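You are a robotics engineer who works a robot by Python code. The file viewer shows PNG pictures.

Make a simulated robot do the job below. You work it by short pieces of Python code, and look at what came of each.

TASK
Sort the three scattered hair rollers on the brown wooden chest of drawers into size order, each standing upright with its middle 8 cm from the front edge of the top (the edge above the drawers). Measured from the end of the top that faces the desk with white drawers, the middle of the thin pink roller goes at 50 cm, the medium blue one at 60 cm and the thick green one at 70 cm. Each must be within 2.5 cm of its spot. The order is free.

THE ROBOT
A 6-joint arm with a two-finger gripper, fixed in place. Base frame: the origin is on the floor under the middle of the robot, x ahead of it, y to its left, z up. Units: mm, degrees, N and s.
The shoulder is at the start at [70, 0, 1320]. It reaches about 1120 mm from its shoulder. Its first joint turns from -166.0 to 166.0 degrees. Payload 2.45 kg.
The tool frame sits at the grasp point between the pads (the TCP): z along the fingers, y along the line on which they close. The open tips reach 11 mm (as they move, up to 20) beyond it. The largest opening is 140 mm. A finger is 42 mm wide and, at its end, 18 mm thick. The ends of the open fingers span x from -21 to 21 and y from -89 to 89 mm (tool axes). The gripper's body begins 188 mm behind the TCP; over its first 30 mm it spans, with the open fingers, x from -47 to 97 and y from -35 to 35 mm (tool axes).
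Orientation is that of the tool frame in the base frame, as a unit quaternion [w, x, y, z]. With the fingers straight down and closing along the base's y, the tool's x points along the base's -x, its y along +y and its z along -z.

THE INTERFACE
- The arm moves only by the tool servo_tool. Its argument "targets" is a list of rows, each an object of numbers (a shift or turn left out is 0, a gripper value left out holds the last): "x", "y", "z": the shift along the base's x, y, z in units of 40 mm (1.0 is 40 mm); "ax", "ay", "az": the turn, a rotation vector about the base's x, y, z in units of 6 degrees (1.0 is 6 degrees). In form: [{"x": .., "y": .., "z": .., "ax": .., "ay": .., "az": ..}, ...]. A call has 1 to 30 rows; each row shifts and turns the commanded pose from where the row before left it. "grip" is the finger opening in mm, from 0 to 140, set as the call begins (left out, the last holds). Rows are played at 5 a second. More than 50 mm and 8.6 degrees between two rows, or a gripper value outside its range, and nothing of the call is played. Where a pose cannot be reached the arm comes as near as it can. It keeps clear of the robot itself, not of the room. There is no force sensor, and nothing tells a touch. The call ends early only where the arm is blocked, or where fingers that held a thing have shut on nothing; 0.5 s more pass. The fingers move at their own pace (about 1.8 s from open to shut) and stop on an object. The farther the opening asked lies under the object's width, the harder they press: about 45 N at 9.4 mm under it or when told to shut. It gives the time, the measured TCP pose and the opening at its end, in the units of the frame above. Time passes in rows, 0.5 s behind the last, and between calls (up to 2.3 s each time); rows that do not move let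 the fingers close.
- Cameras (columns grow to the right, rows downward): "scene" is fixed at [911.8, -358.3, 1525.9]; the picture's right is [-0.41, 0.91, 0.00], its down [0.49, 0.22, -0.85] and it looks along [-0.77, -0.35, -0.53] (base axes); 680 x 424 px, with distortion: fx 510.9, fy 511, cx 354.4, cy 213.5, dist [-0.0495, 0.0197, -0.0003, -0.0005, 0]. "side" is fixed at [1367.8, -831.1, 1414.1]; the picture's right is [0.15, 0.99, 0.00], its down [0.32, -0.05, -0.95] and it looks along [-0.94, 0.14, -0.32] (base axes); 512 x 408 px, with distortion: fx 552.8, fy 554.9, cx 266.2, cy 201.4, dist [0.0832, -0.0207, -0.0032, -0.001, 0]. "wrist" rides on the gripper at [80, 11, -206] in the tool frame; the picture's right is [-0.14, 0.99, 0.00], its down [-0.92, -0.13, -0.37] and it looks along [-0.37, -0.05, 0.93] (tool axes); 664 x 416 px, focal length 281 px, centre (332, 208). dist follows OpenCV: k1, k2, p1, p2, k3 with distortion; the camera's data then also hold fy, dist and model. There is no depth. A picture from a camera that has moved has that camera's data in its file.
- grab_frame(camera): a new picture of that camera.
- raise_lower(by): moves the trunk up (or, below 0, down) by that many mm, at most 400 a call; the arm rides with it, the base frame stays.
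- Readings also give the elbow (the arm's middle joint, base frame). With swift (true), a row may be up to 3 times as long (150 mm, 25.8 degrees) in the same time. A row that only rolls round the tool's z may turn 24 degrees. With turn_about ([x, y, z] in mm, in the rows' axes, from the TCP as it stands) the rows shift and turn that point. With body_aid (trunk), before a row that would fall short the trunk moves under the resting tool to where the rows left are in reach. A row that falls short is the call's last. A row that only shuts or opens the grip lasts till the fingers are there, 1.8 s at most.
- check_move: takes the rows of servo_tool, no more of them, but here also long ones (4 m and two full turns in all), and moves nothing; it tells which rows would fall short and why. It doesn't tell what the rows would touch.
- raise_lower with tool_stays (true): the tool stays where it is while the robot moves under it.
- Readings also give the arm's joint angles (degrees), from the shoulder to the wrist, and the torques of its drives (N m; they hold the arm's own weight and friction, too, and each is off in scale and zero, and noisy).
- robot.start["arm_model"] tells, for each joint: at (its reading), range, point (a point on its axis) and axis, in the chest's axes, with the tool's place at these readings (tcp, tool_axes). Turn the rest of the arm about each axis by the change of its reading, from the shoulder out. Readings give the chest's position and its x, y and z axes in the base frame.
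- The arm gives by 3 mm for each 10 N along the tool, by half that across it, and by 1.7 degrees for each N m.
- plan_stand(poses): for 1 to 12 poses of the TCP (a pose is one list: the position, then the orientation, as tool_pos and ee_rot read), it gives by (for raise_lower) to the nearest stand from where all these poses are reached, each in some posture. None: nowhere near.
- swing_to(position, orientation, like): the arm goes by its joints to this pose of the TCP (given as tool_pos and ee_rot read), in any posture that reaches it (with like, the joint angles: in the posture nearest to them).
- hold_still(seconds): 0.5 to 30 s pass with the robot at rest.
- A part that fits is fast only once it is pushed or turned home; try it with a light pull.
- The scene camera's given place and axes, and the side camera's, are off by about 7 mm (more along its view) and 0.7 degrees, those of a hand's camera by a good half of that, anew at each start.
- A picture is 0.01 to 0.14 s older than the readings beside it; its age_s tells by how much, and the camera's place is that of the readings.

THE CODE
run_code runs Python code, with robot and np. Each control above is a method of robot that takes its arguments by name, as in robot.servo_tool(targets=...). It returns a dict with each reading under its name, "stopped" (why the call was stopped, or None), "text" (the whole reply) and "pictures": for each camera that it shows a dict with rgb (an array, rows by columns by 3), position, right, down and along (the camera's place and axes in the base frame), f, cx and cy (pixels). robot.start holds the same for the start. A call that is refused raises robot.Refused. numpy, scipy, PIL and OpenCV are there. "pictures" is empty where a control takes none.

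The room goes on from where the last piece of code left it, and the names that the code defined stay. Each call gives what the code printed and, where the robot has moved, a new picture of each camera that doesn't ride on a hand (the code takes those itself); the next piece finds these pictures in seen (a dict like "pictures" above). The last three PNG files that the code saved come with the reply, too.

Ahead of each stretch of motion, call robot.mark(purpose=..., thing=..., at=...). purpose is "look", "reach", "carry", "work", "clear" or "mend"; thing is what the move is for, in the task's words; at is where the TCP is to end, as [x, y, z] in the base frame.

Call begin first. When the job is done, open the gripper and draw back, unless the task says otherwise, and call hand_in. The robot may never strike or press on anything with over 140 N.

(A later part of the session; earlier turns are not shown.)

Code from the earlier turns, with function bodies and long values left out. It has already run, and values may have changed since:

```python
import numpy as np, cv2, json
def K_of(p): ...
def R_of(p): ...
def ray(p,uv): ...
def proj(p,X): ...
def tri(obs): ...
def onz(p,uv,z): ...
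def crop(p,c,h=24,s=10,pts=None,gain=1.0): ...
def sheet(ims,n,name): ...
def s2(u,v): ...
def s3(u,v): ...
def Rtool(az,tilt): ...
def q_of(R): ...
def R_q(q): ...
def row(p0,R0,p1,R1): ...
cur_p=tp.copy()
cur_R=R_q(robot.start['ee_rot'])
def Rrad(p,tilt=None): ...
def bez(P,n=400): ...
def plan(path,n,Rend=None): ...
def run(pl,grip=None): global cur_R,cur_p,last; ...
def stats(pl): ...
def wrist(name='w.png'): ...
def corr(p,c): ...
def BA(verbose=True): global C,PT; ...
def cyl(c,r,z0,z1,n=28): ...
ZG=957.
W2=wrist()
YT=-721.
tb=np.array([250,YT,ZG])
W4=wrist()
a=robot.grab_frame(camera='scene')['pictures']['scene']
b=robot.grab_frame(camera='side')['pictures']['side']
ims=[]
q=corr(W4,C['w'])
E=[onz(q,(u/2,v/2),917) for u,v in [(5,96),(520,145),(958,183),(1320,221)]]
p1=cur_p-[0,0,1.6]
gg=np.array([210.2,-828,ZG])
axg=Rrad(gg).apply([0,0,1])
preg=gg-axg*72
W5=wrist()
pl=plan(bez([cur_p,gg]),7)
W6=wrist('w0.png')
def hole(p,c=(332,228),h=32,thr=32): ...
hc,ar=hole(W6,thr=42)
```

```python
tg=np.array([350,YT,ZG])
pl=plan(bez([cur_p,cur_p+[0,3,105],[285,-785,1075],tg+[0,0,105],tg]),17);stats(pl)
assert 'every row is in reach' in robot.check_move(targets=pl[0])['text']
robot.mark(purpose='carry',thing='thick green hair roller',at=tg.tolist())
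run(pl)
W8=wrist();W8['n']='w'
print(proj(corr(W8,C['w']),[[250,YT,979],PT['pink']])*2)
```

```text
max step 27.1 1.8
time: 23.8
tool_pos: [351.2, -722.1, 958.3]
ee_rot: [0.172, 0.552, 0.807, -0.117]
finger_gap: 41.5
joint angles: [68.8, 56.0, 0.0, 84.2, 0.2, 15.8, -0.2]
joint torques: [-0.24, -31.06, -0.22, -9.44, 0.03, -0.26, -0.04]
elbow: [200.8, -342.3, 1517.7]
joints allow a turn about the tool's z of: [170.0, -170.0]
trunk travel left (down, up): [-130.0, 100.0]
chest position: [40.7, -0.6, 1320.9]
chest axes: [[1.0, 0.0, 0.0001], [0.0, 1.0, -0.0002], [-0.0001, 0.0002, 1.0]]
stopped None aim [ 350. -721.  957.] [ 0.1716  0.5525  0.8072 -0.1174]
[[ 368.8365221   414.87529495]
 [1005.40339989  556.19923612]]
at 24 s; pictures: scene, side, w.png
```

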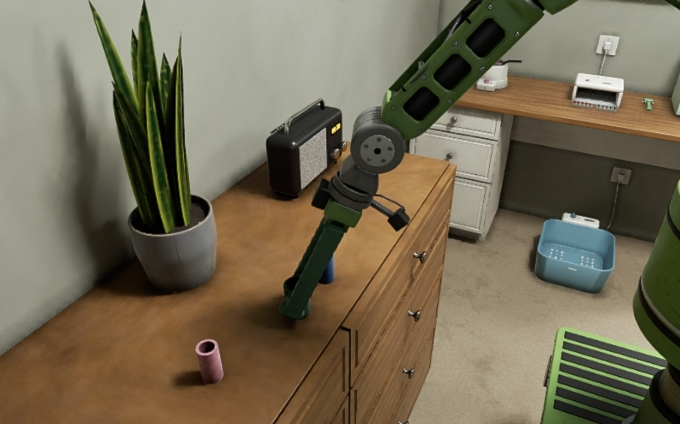

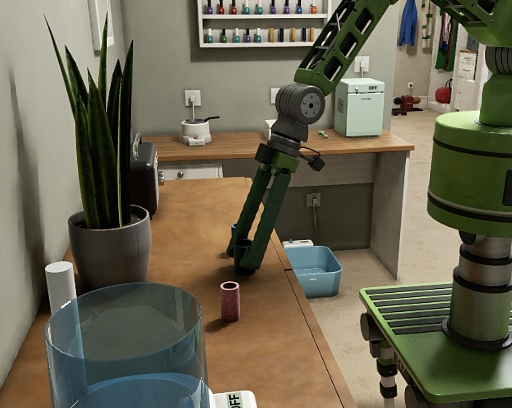

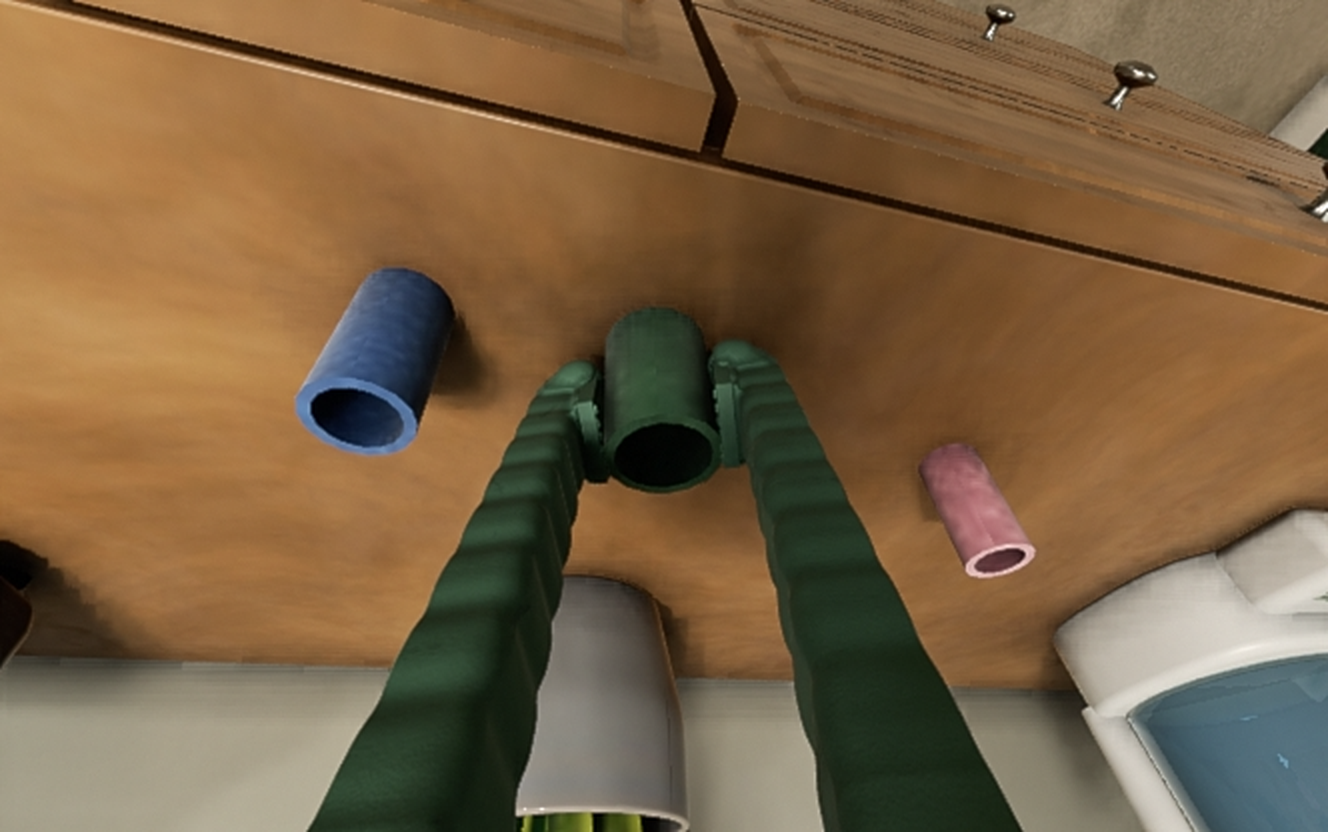

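```python
q=corr(W8,C['w']);print(onz(q,(1000/2,559/2),979),onz(q,(357/2,416/2),979))
robot.mark(purpose='clear',thing='thick green hair roller',at=cur_p.tolist())
print(robot.servo_tool(targets=[{}],grip=68)['finger_gap'])
gp=np.array([530.5,-769,ZG]);axp=Rrad(gp).apply([0,0,1]);prep=gp-axp*72
up=cur_p+[0,0,48]
pl=plan(np.vstack([bez([cur_p,up]),bez([up,up+[0,0,65],prep-axp*65,prep])[1:]]),15);stats(pl)
assert 'every row is in reach' in robot.check_move(targets=pl[0])['text']
robot.mark(purpose='reach',thing='thin pink hair roller',at=gp.tolist())
run(pl)
W9=wrist();W9['n']='w'
print(proj(corr(W9,C['w']),[[350,YT,979],[530.5,-769,979]])*2)
```

```text
[ 530.37695427 -770.67390899  979.        ] [ 246.3540487  -722.20072325  979.        ]
67.6
max step 26.9 1.7
time: 28.3
tool_pos: [513.8, -744.2, 1022.9]
ee_rot: [0.178, 0.482, 0.852, -0.104]
finger_gap: 67.6
joint angles: [59.0, 62.2, 0.0, 58.5, -0.4, 35.5, 0.2]
joint torques: [0.02, -38.0, -0.14, -12.85, 0.08, -0.71, -0.06]
elbow: [270.7, -332.9, 1477.6]
joints allow a turn about the tool's z of: [170.0, -170.0]
trunk travel left (down, up): [-130.0, 100.0]
chest position: [40.8, -0.9, 1320.9]
chest axes: [[1.0, 0.0, 0.0], [0.0, 1.0, 0.0001], [0.0, -0.0001, 1.0]]
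stopped None aim [ 515.5 -743.9 1022.8] [ 0.1809  0.4823  0.851  -0.1025]
[[219.97188864 140.46635596]
 [666.82615849 389.35625155]]
at 28 s; pictures: scene, side, w.png
```

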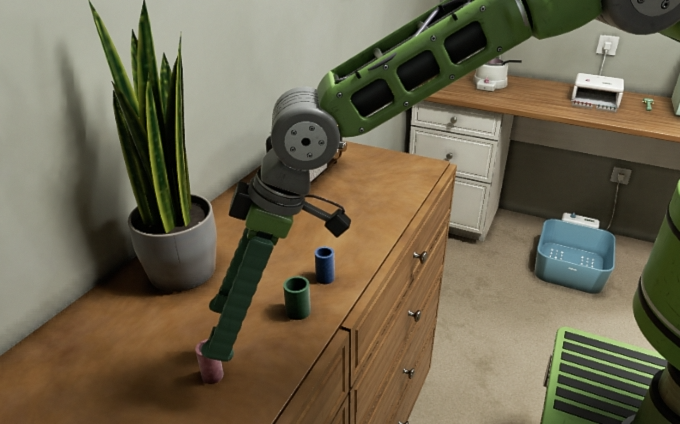

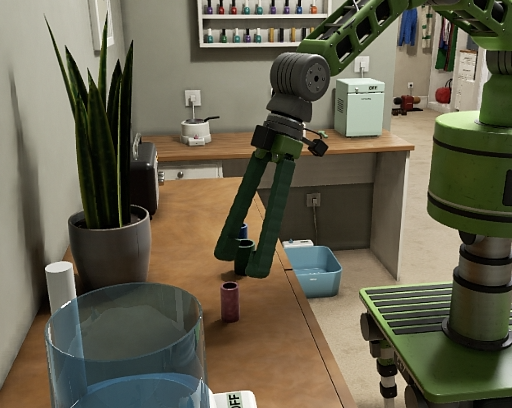

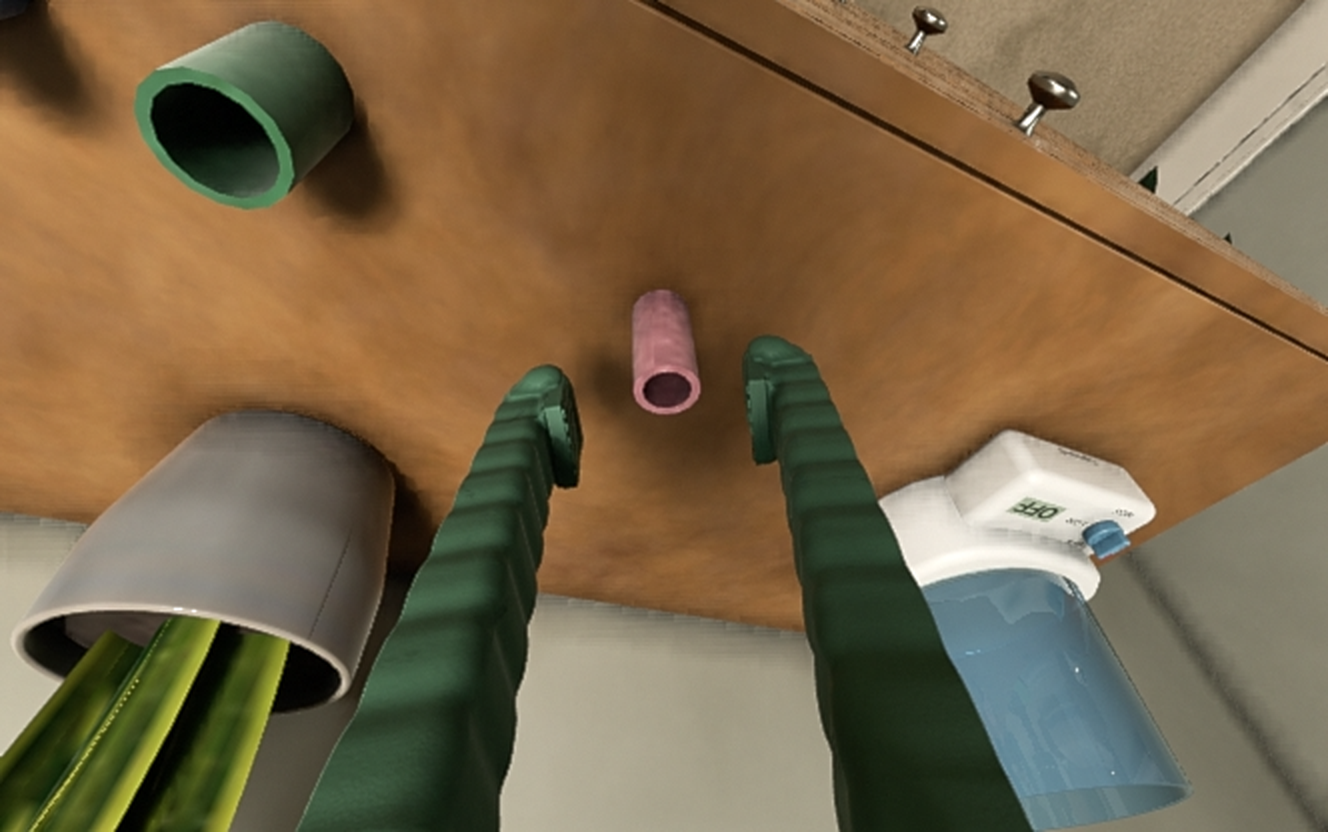

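```python
pl=plan(bez([cur_p,gp]),7);stats(pl)
run(pl)
W10=wrist('w0.png');W10['n']='w'
im=W10['rgb'].astype(float)[140:260,295:370]
m=(im[...,0]>im[...,1]*1.15)&(im[...,2]>im[...,1]*0.92)&(im[...,0]>40)
ys,xs=np.nonzero(m);cen=np.array([xs.mean()+295,ys.mean()+140]) if m.sum() else np.zeros(2);print(m.sum(),cen)
if m.sum()>1500 and np.linalg.norm(cen-[330,202])<9:
    g=robot.servo_tool(targets=[{}],grip=23.5);print(g['text'])
    W11=wrist()
```

```text
max step 16.0 0.0
time: 30.1
tool_pos: [531.2, -769.9, 958.5]
ee_rot: [0.178, 0.482, 0.852, -0.104]
finger_gap: 67.6
joint angles: [59.0, 73.8, 0.0, 44.5, -0.4, 37.9, 0.2]
joint torques: [-0.4, -38.75, 0.04, -12.86, -0.01, -0.72, 0.01]
elbow: [282.0, -353.7, 1399.4]
joints allow a turn about the tool's z of: [170.0, -170.0]
trunk travel left (down, up): [-130.0, 100.0]
chest position: [40.7, -0.8, 1320.9]
chest axes: [[1.0, 0.0, 0.0001], [0.0, 1.0, 0.0], [-0.0001, 0.0, 1.0]]
stopped None aim [ 530.5 -769.   957. ] [ 0.1809  0.4823  0.851  -0.1025]
2483 [329.27507048 197.00845751]
time: 32.1
tool_pos: [531.4, -769.8, 958.2]
ee_rot: [0.178, 0.482, 0.852, -0.104]
finger_gap: 32.0
joint angles: [59.0, 73.8, 0.0, 44.6, -0.4, 37.8, 0.2]
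joint torques: [-0.03, -39.3, 0.02, -13.33, -0.04, -0.65, -0.02]
elbow: [282.0, -353.7, 1399.4]
joints allow a turn about the tool's z of: [170.0, -170.0]
trunk travel left (down, up): [-130.0, 100.0]
chest position: [40.8, -0.8, 1320.9]
chest axes: [[1.0, 0.0, 0.0], [0.0, 1.0, 0.0], [0.0, 0.0, 1.0]]
at 32 s; pictures: scene, side, w0.png, w.png
```

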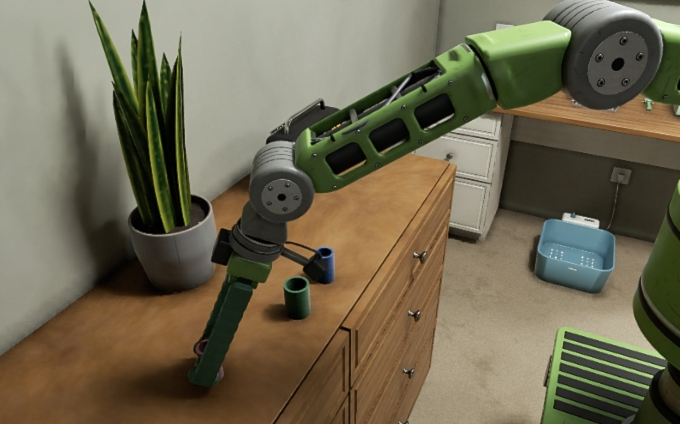

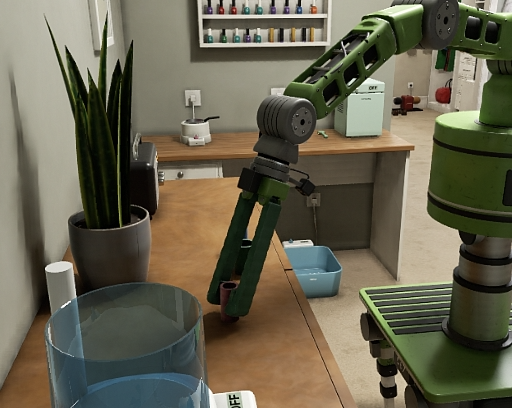

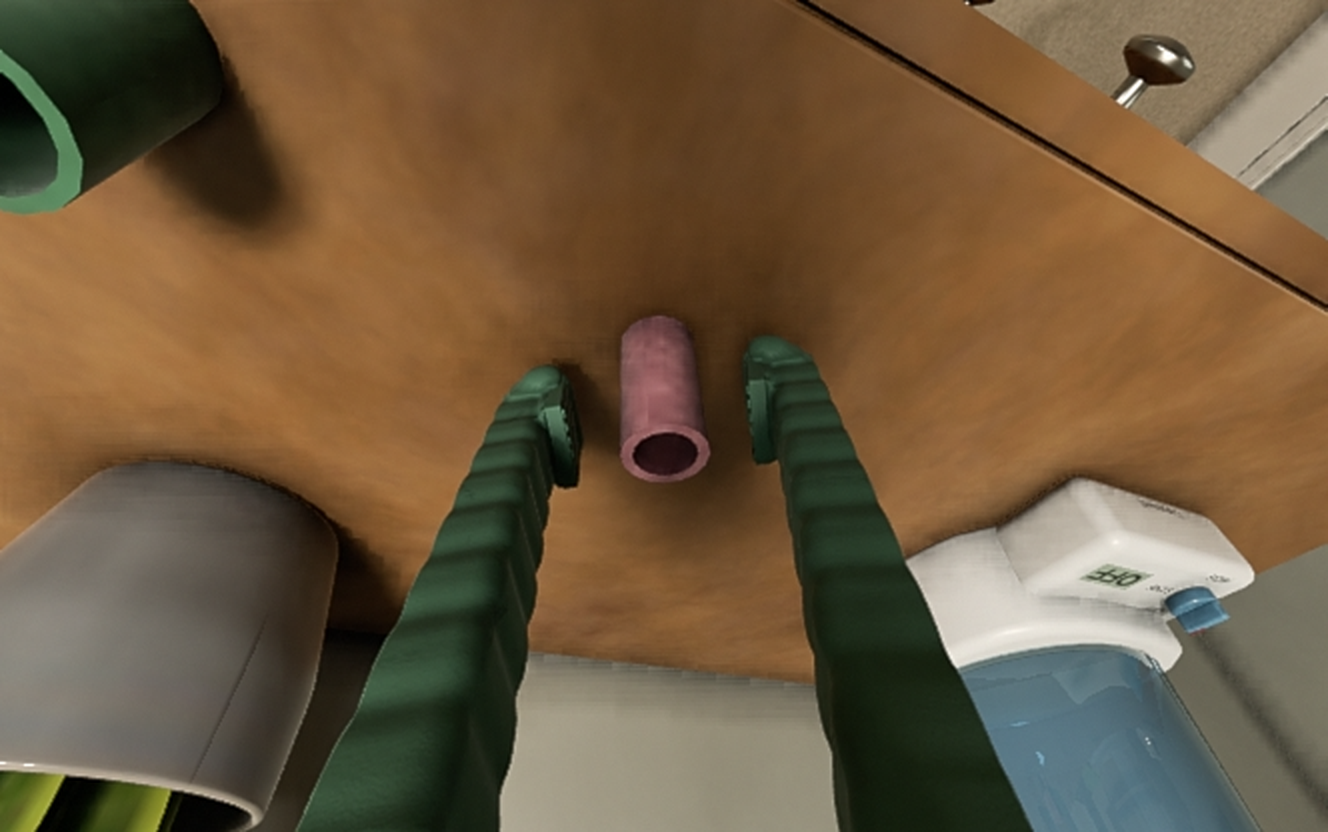

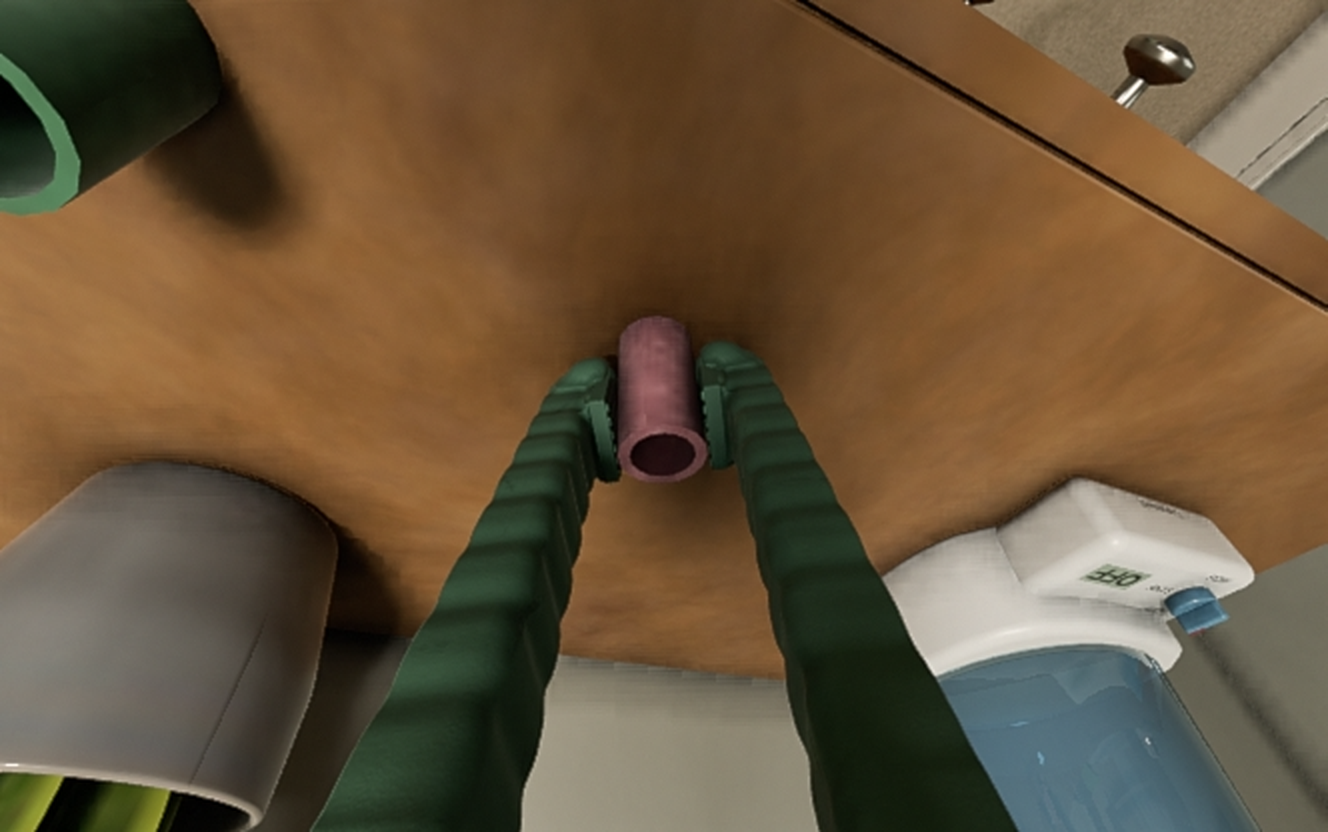

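```python
tpk=np.array([150,YT-1,ZG-0.3])
path=bez([cur_p,cur_p+[0,0,115],cur_p+[-50,8,130],tpk+[0,0,140],tpk+[0,0,125],tpk])
for c in (350,249):
    near=np.hypot(path[:,0]-c,path[:,1]-YT)<70;cl=path[near,2].min()-41-979;print('clearance',cl);assert cl>20
pl=plan(path,23);stats(pl)
assert 'every row is in reach' in robot.check_move(targets=pl[0])['text']
robot.mark(purpose='carry',thing='thin pink hair roller',at=tpk.tolist())
run(pl)
W12=wrist();W12['n']='w'
```

```text
clearance 50.56485919552824
clearance 32.4120951727441
max step 36.1 2.4
time: 37.0
tool_pos: [149.3, -722.6, 958.4]
ee_rot: [0.155, 0.651, 0.73, -0.137]
finger_gap: 32.0
joint angles: [83.7, 51.6, 0.0, 94.6, 0.4, 10.0, -0.7]
joint torques: [-0.35, -32.17, 0.19, -9.11, 0.08, -0.45, -0.12]
elbow: [110.6, -350.3, 1547.0]
joints allow a turn about the tool's z of: [170.0, -170.0]
trunk travel left (down, up): [-130.0, 100.0]
chest position: [40.8, -0.7, 1320.9]
chest axes: [[1.0, 0.0, 0.0], [0.0, 1.0, -0.0001], [0.0, 0.0001, 1.0]]
stopped None aim [ 150.  -722.   956.7] [ 0.1549  0.6525  0.7287 -0.1387]
at 37 s; pictures: scene, side, w.png
```

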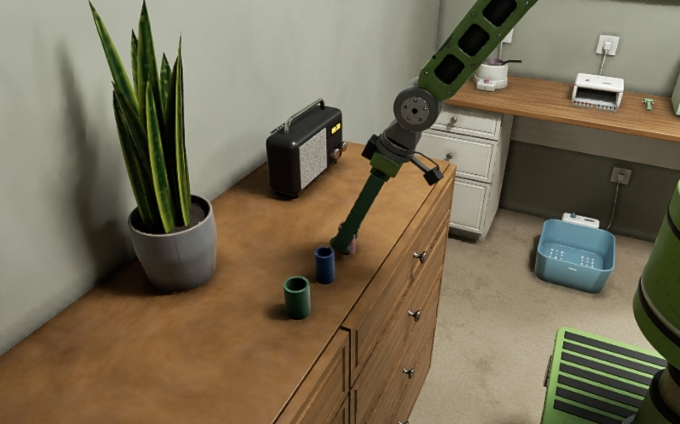

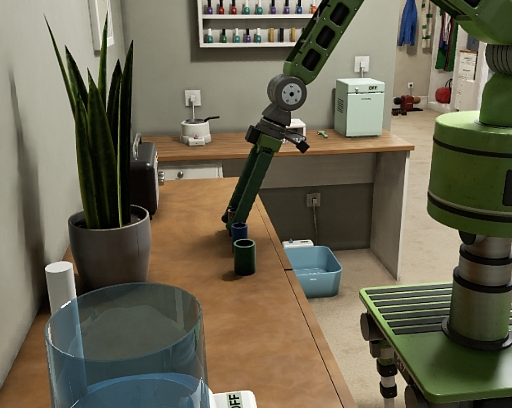

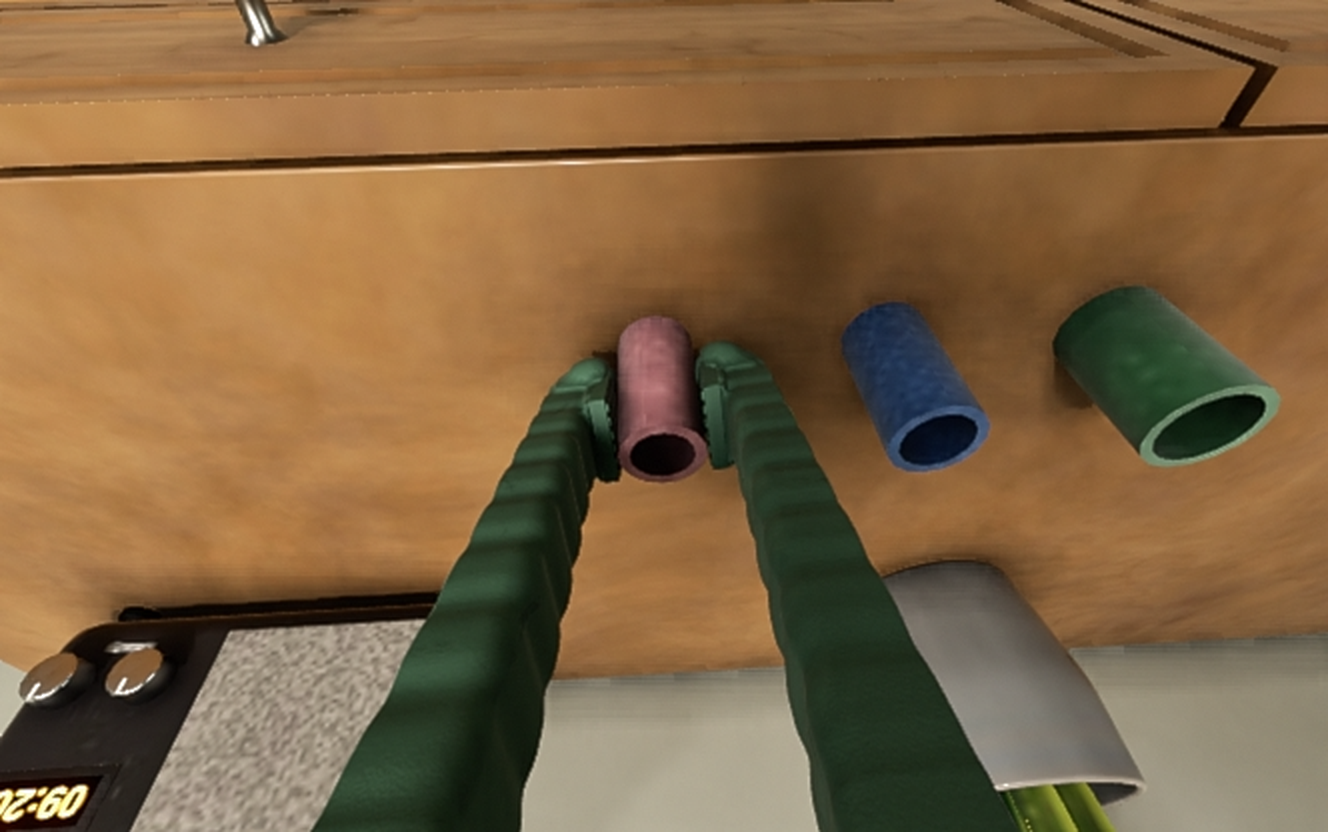

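```python
end=cur_p+[-6,55,190]
pl=plan(bez([cur_p,cur_p+[0,0,100],end]),11);stats(pl)
assert 'every row is in reach' in robot.check_move(targets=pl[0])['text']
robot.mark(purpose='clear',thing='thin pink hair roller',at=end.tolist())
print(robot.servo_tool(targets=[{}],grip=68)['finger_gap'])
run(pl)
W13=wrist();W13['n']='w'
a=robot.grab_frame(camera='scene')['pictures']['scene'];b=robot.grab_frame(camera='side')['pictures']['side']
ims=[]
for p,n in [(a,'sc'),(b,'si')]:
    q=corr(p,C[n]);pts=np.vstack([cyl([x,YT],r,917,979) for x,r in [(150,16),(250,18),(350,21)]])
    ims.append(crop(p,proj(q,[255,YT,945])[0],56,7,pts=proj(q,pts)-.5,gain=1.3))
sheet(ims,2,'a.png')
```

```text
max step 28.5 0.0
67.7
time: 40.8
tool_pos: [143.9, -667.3, 1146.6]
ee_rot: [0.155, 0.651, 0.73, -0.137]
finger_gap: 67.7
joint angles: [83.7, 28.1, 0.0, 104.3, 0.2, 23.8, -0.5]
joint torques: [-0.03, -24.97, -0.01, -12.12, 0.07, -0.58, -0.02]
elbow: [95.0, -227.5, 1669.7]
joints allow a turn about the tool's z of: [170.0, -170.0]
trunk travel left (down, up): [-130.0, 100.0]
chest position: [40.7, -0.8, 1320.8]
chest axes: [[1.0, 0.0, 0.0001], [0.0, 1.0, 0.0], [-0.0001, 0.0, 1.0]]
stopped None aim [ 144.  -667.  1146.7] [ 0.1549  0.6524  0.7288 -0.1387]
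at 41 s; pictures: scene, side, w.png, a.png
```

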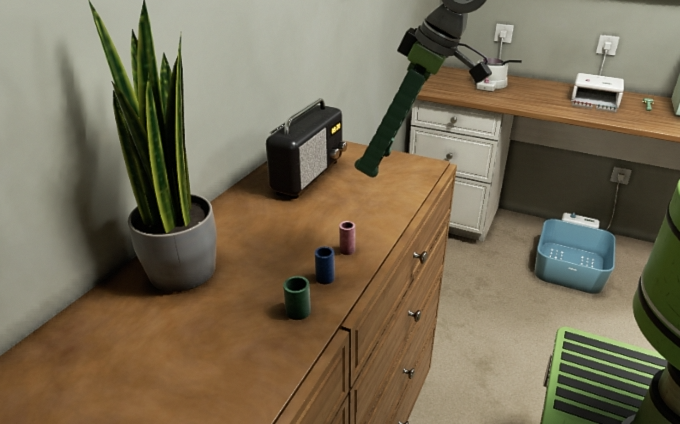

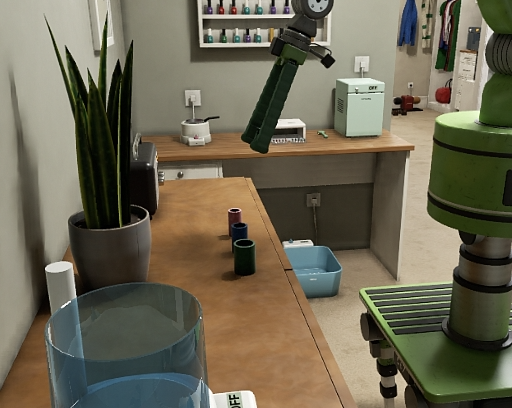

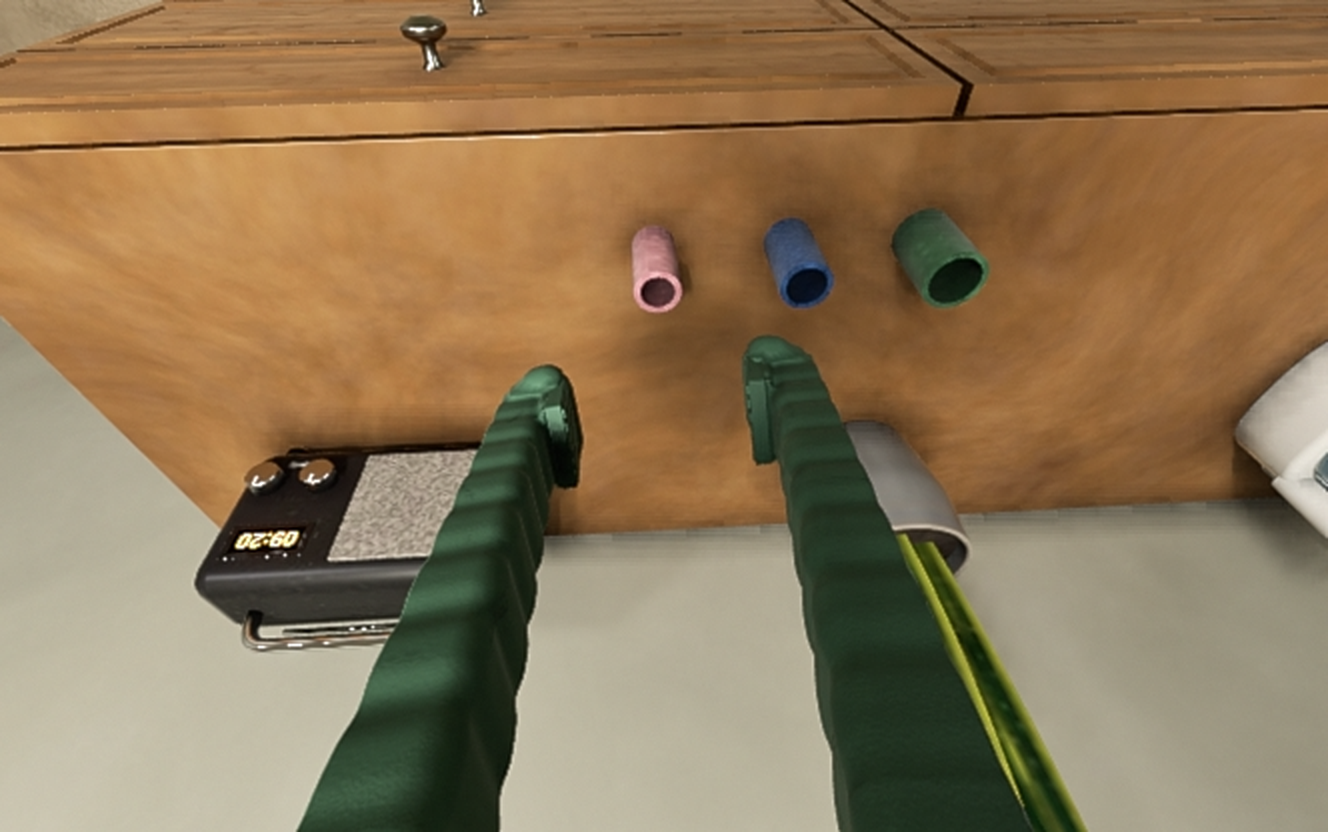

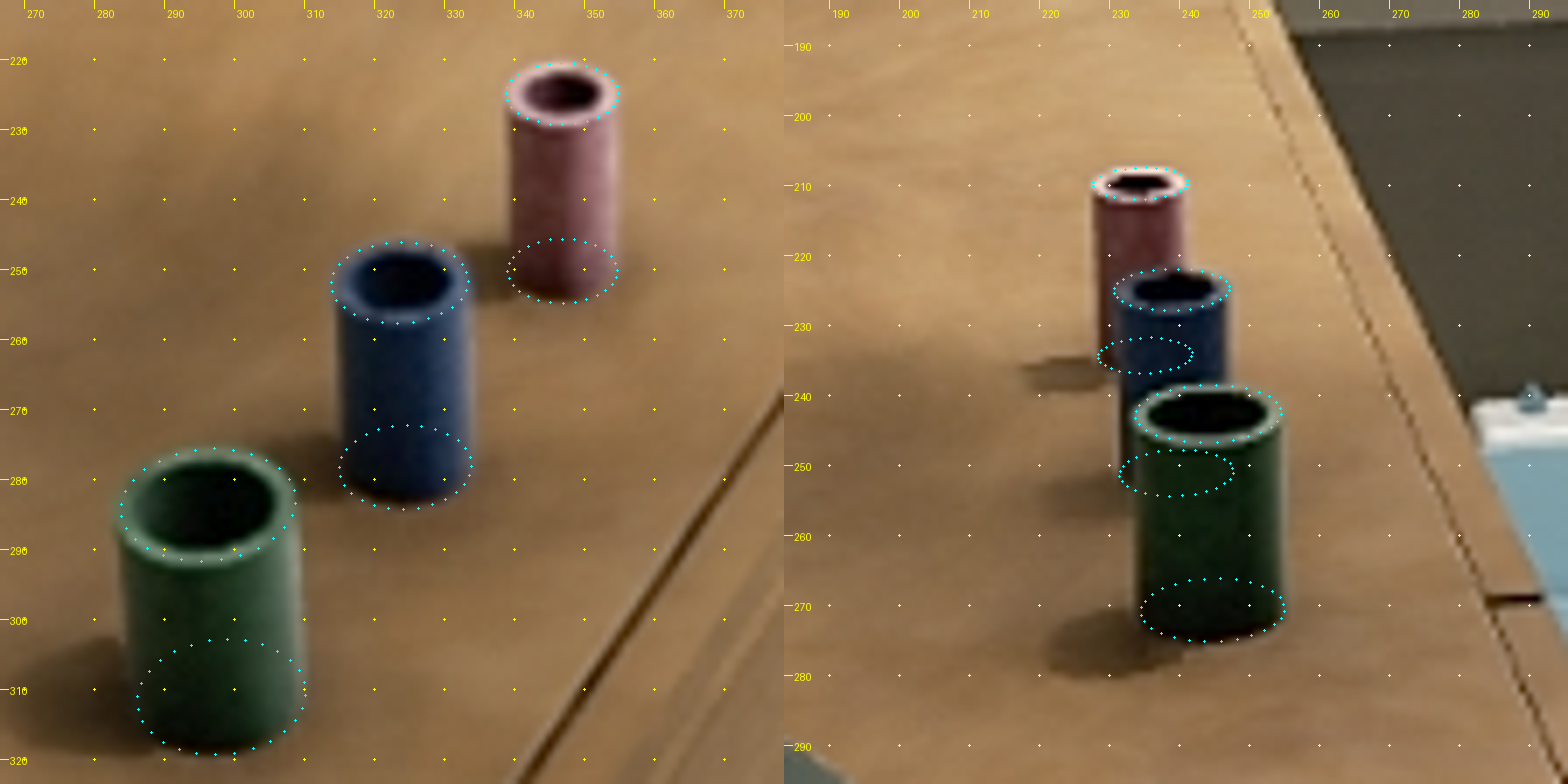

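```python
q=corr(W13,C['w'])
endp=np.array([onz(q,(u/2,v/2),917) for u,v in [(2,318),(110,422),(216,524)]])
fr=np.array([onz(q,(u/2,v/2),917) for u,v in [(5,153),(540,135),(1000,119),(1320,109)]])
print(endp.round(1),fr.round(1))
for k,(u,v) in dict(pink=(658,292),blue=(806,286),green=(955,281)).items():
    X=onz(q,(u/2,v/2),979);print(k,X.round(1),'from end',round(X[0]-endp[:,0].mean(),1),'from front',round(fr[:,1].mean()-X[1],1))
```

```text
[[ -350.9  -761.5   917. ]
 [ -349.8  -875.7   917. ]
 [ -348.2 -1039.4   917. ]] [[-252.2 -643.1  917. ]
 [  77.3 -642.5  917. ]
 [ 376.7 -641.7  917. ]
 [ 595.  -641.8  917. ]]
pink [ 148.  -722.4  979. ] from end 497.7 from front 80.1
blue [ 247.6 -722.5  979. ] from end 597.2 from front 80.2
green [ 349.9 -723.4  979. ] from end 699.5 from front 81.1
at 41 s; pictures: none, as the robot has not moved
```

Request:
hand_in()

```text
Handed in.
```

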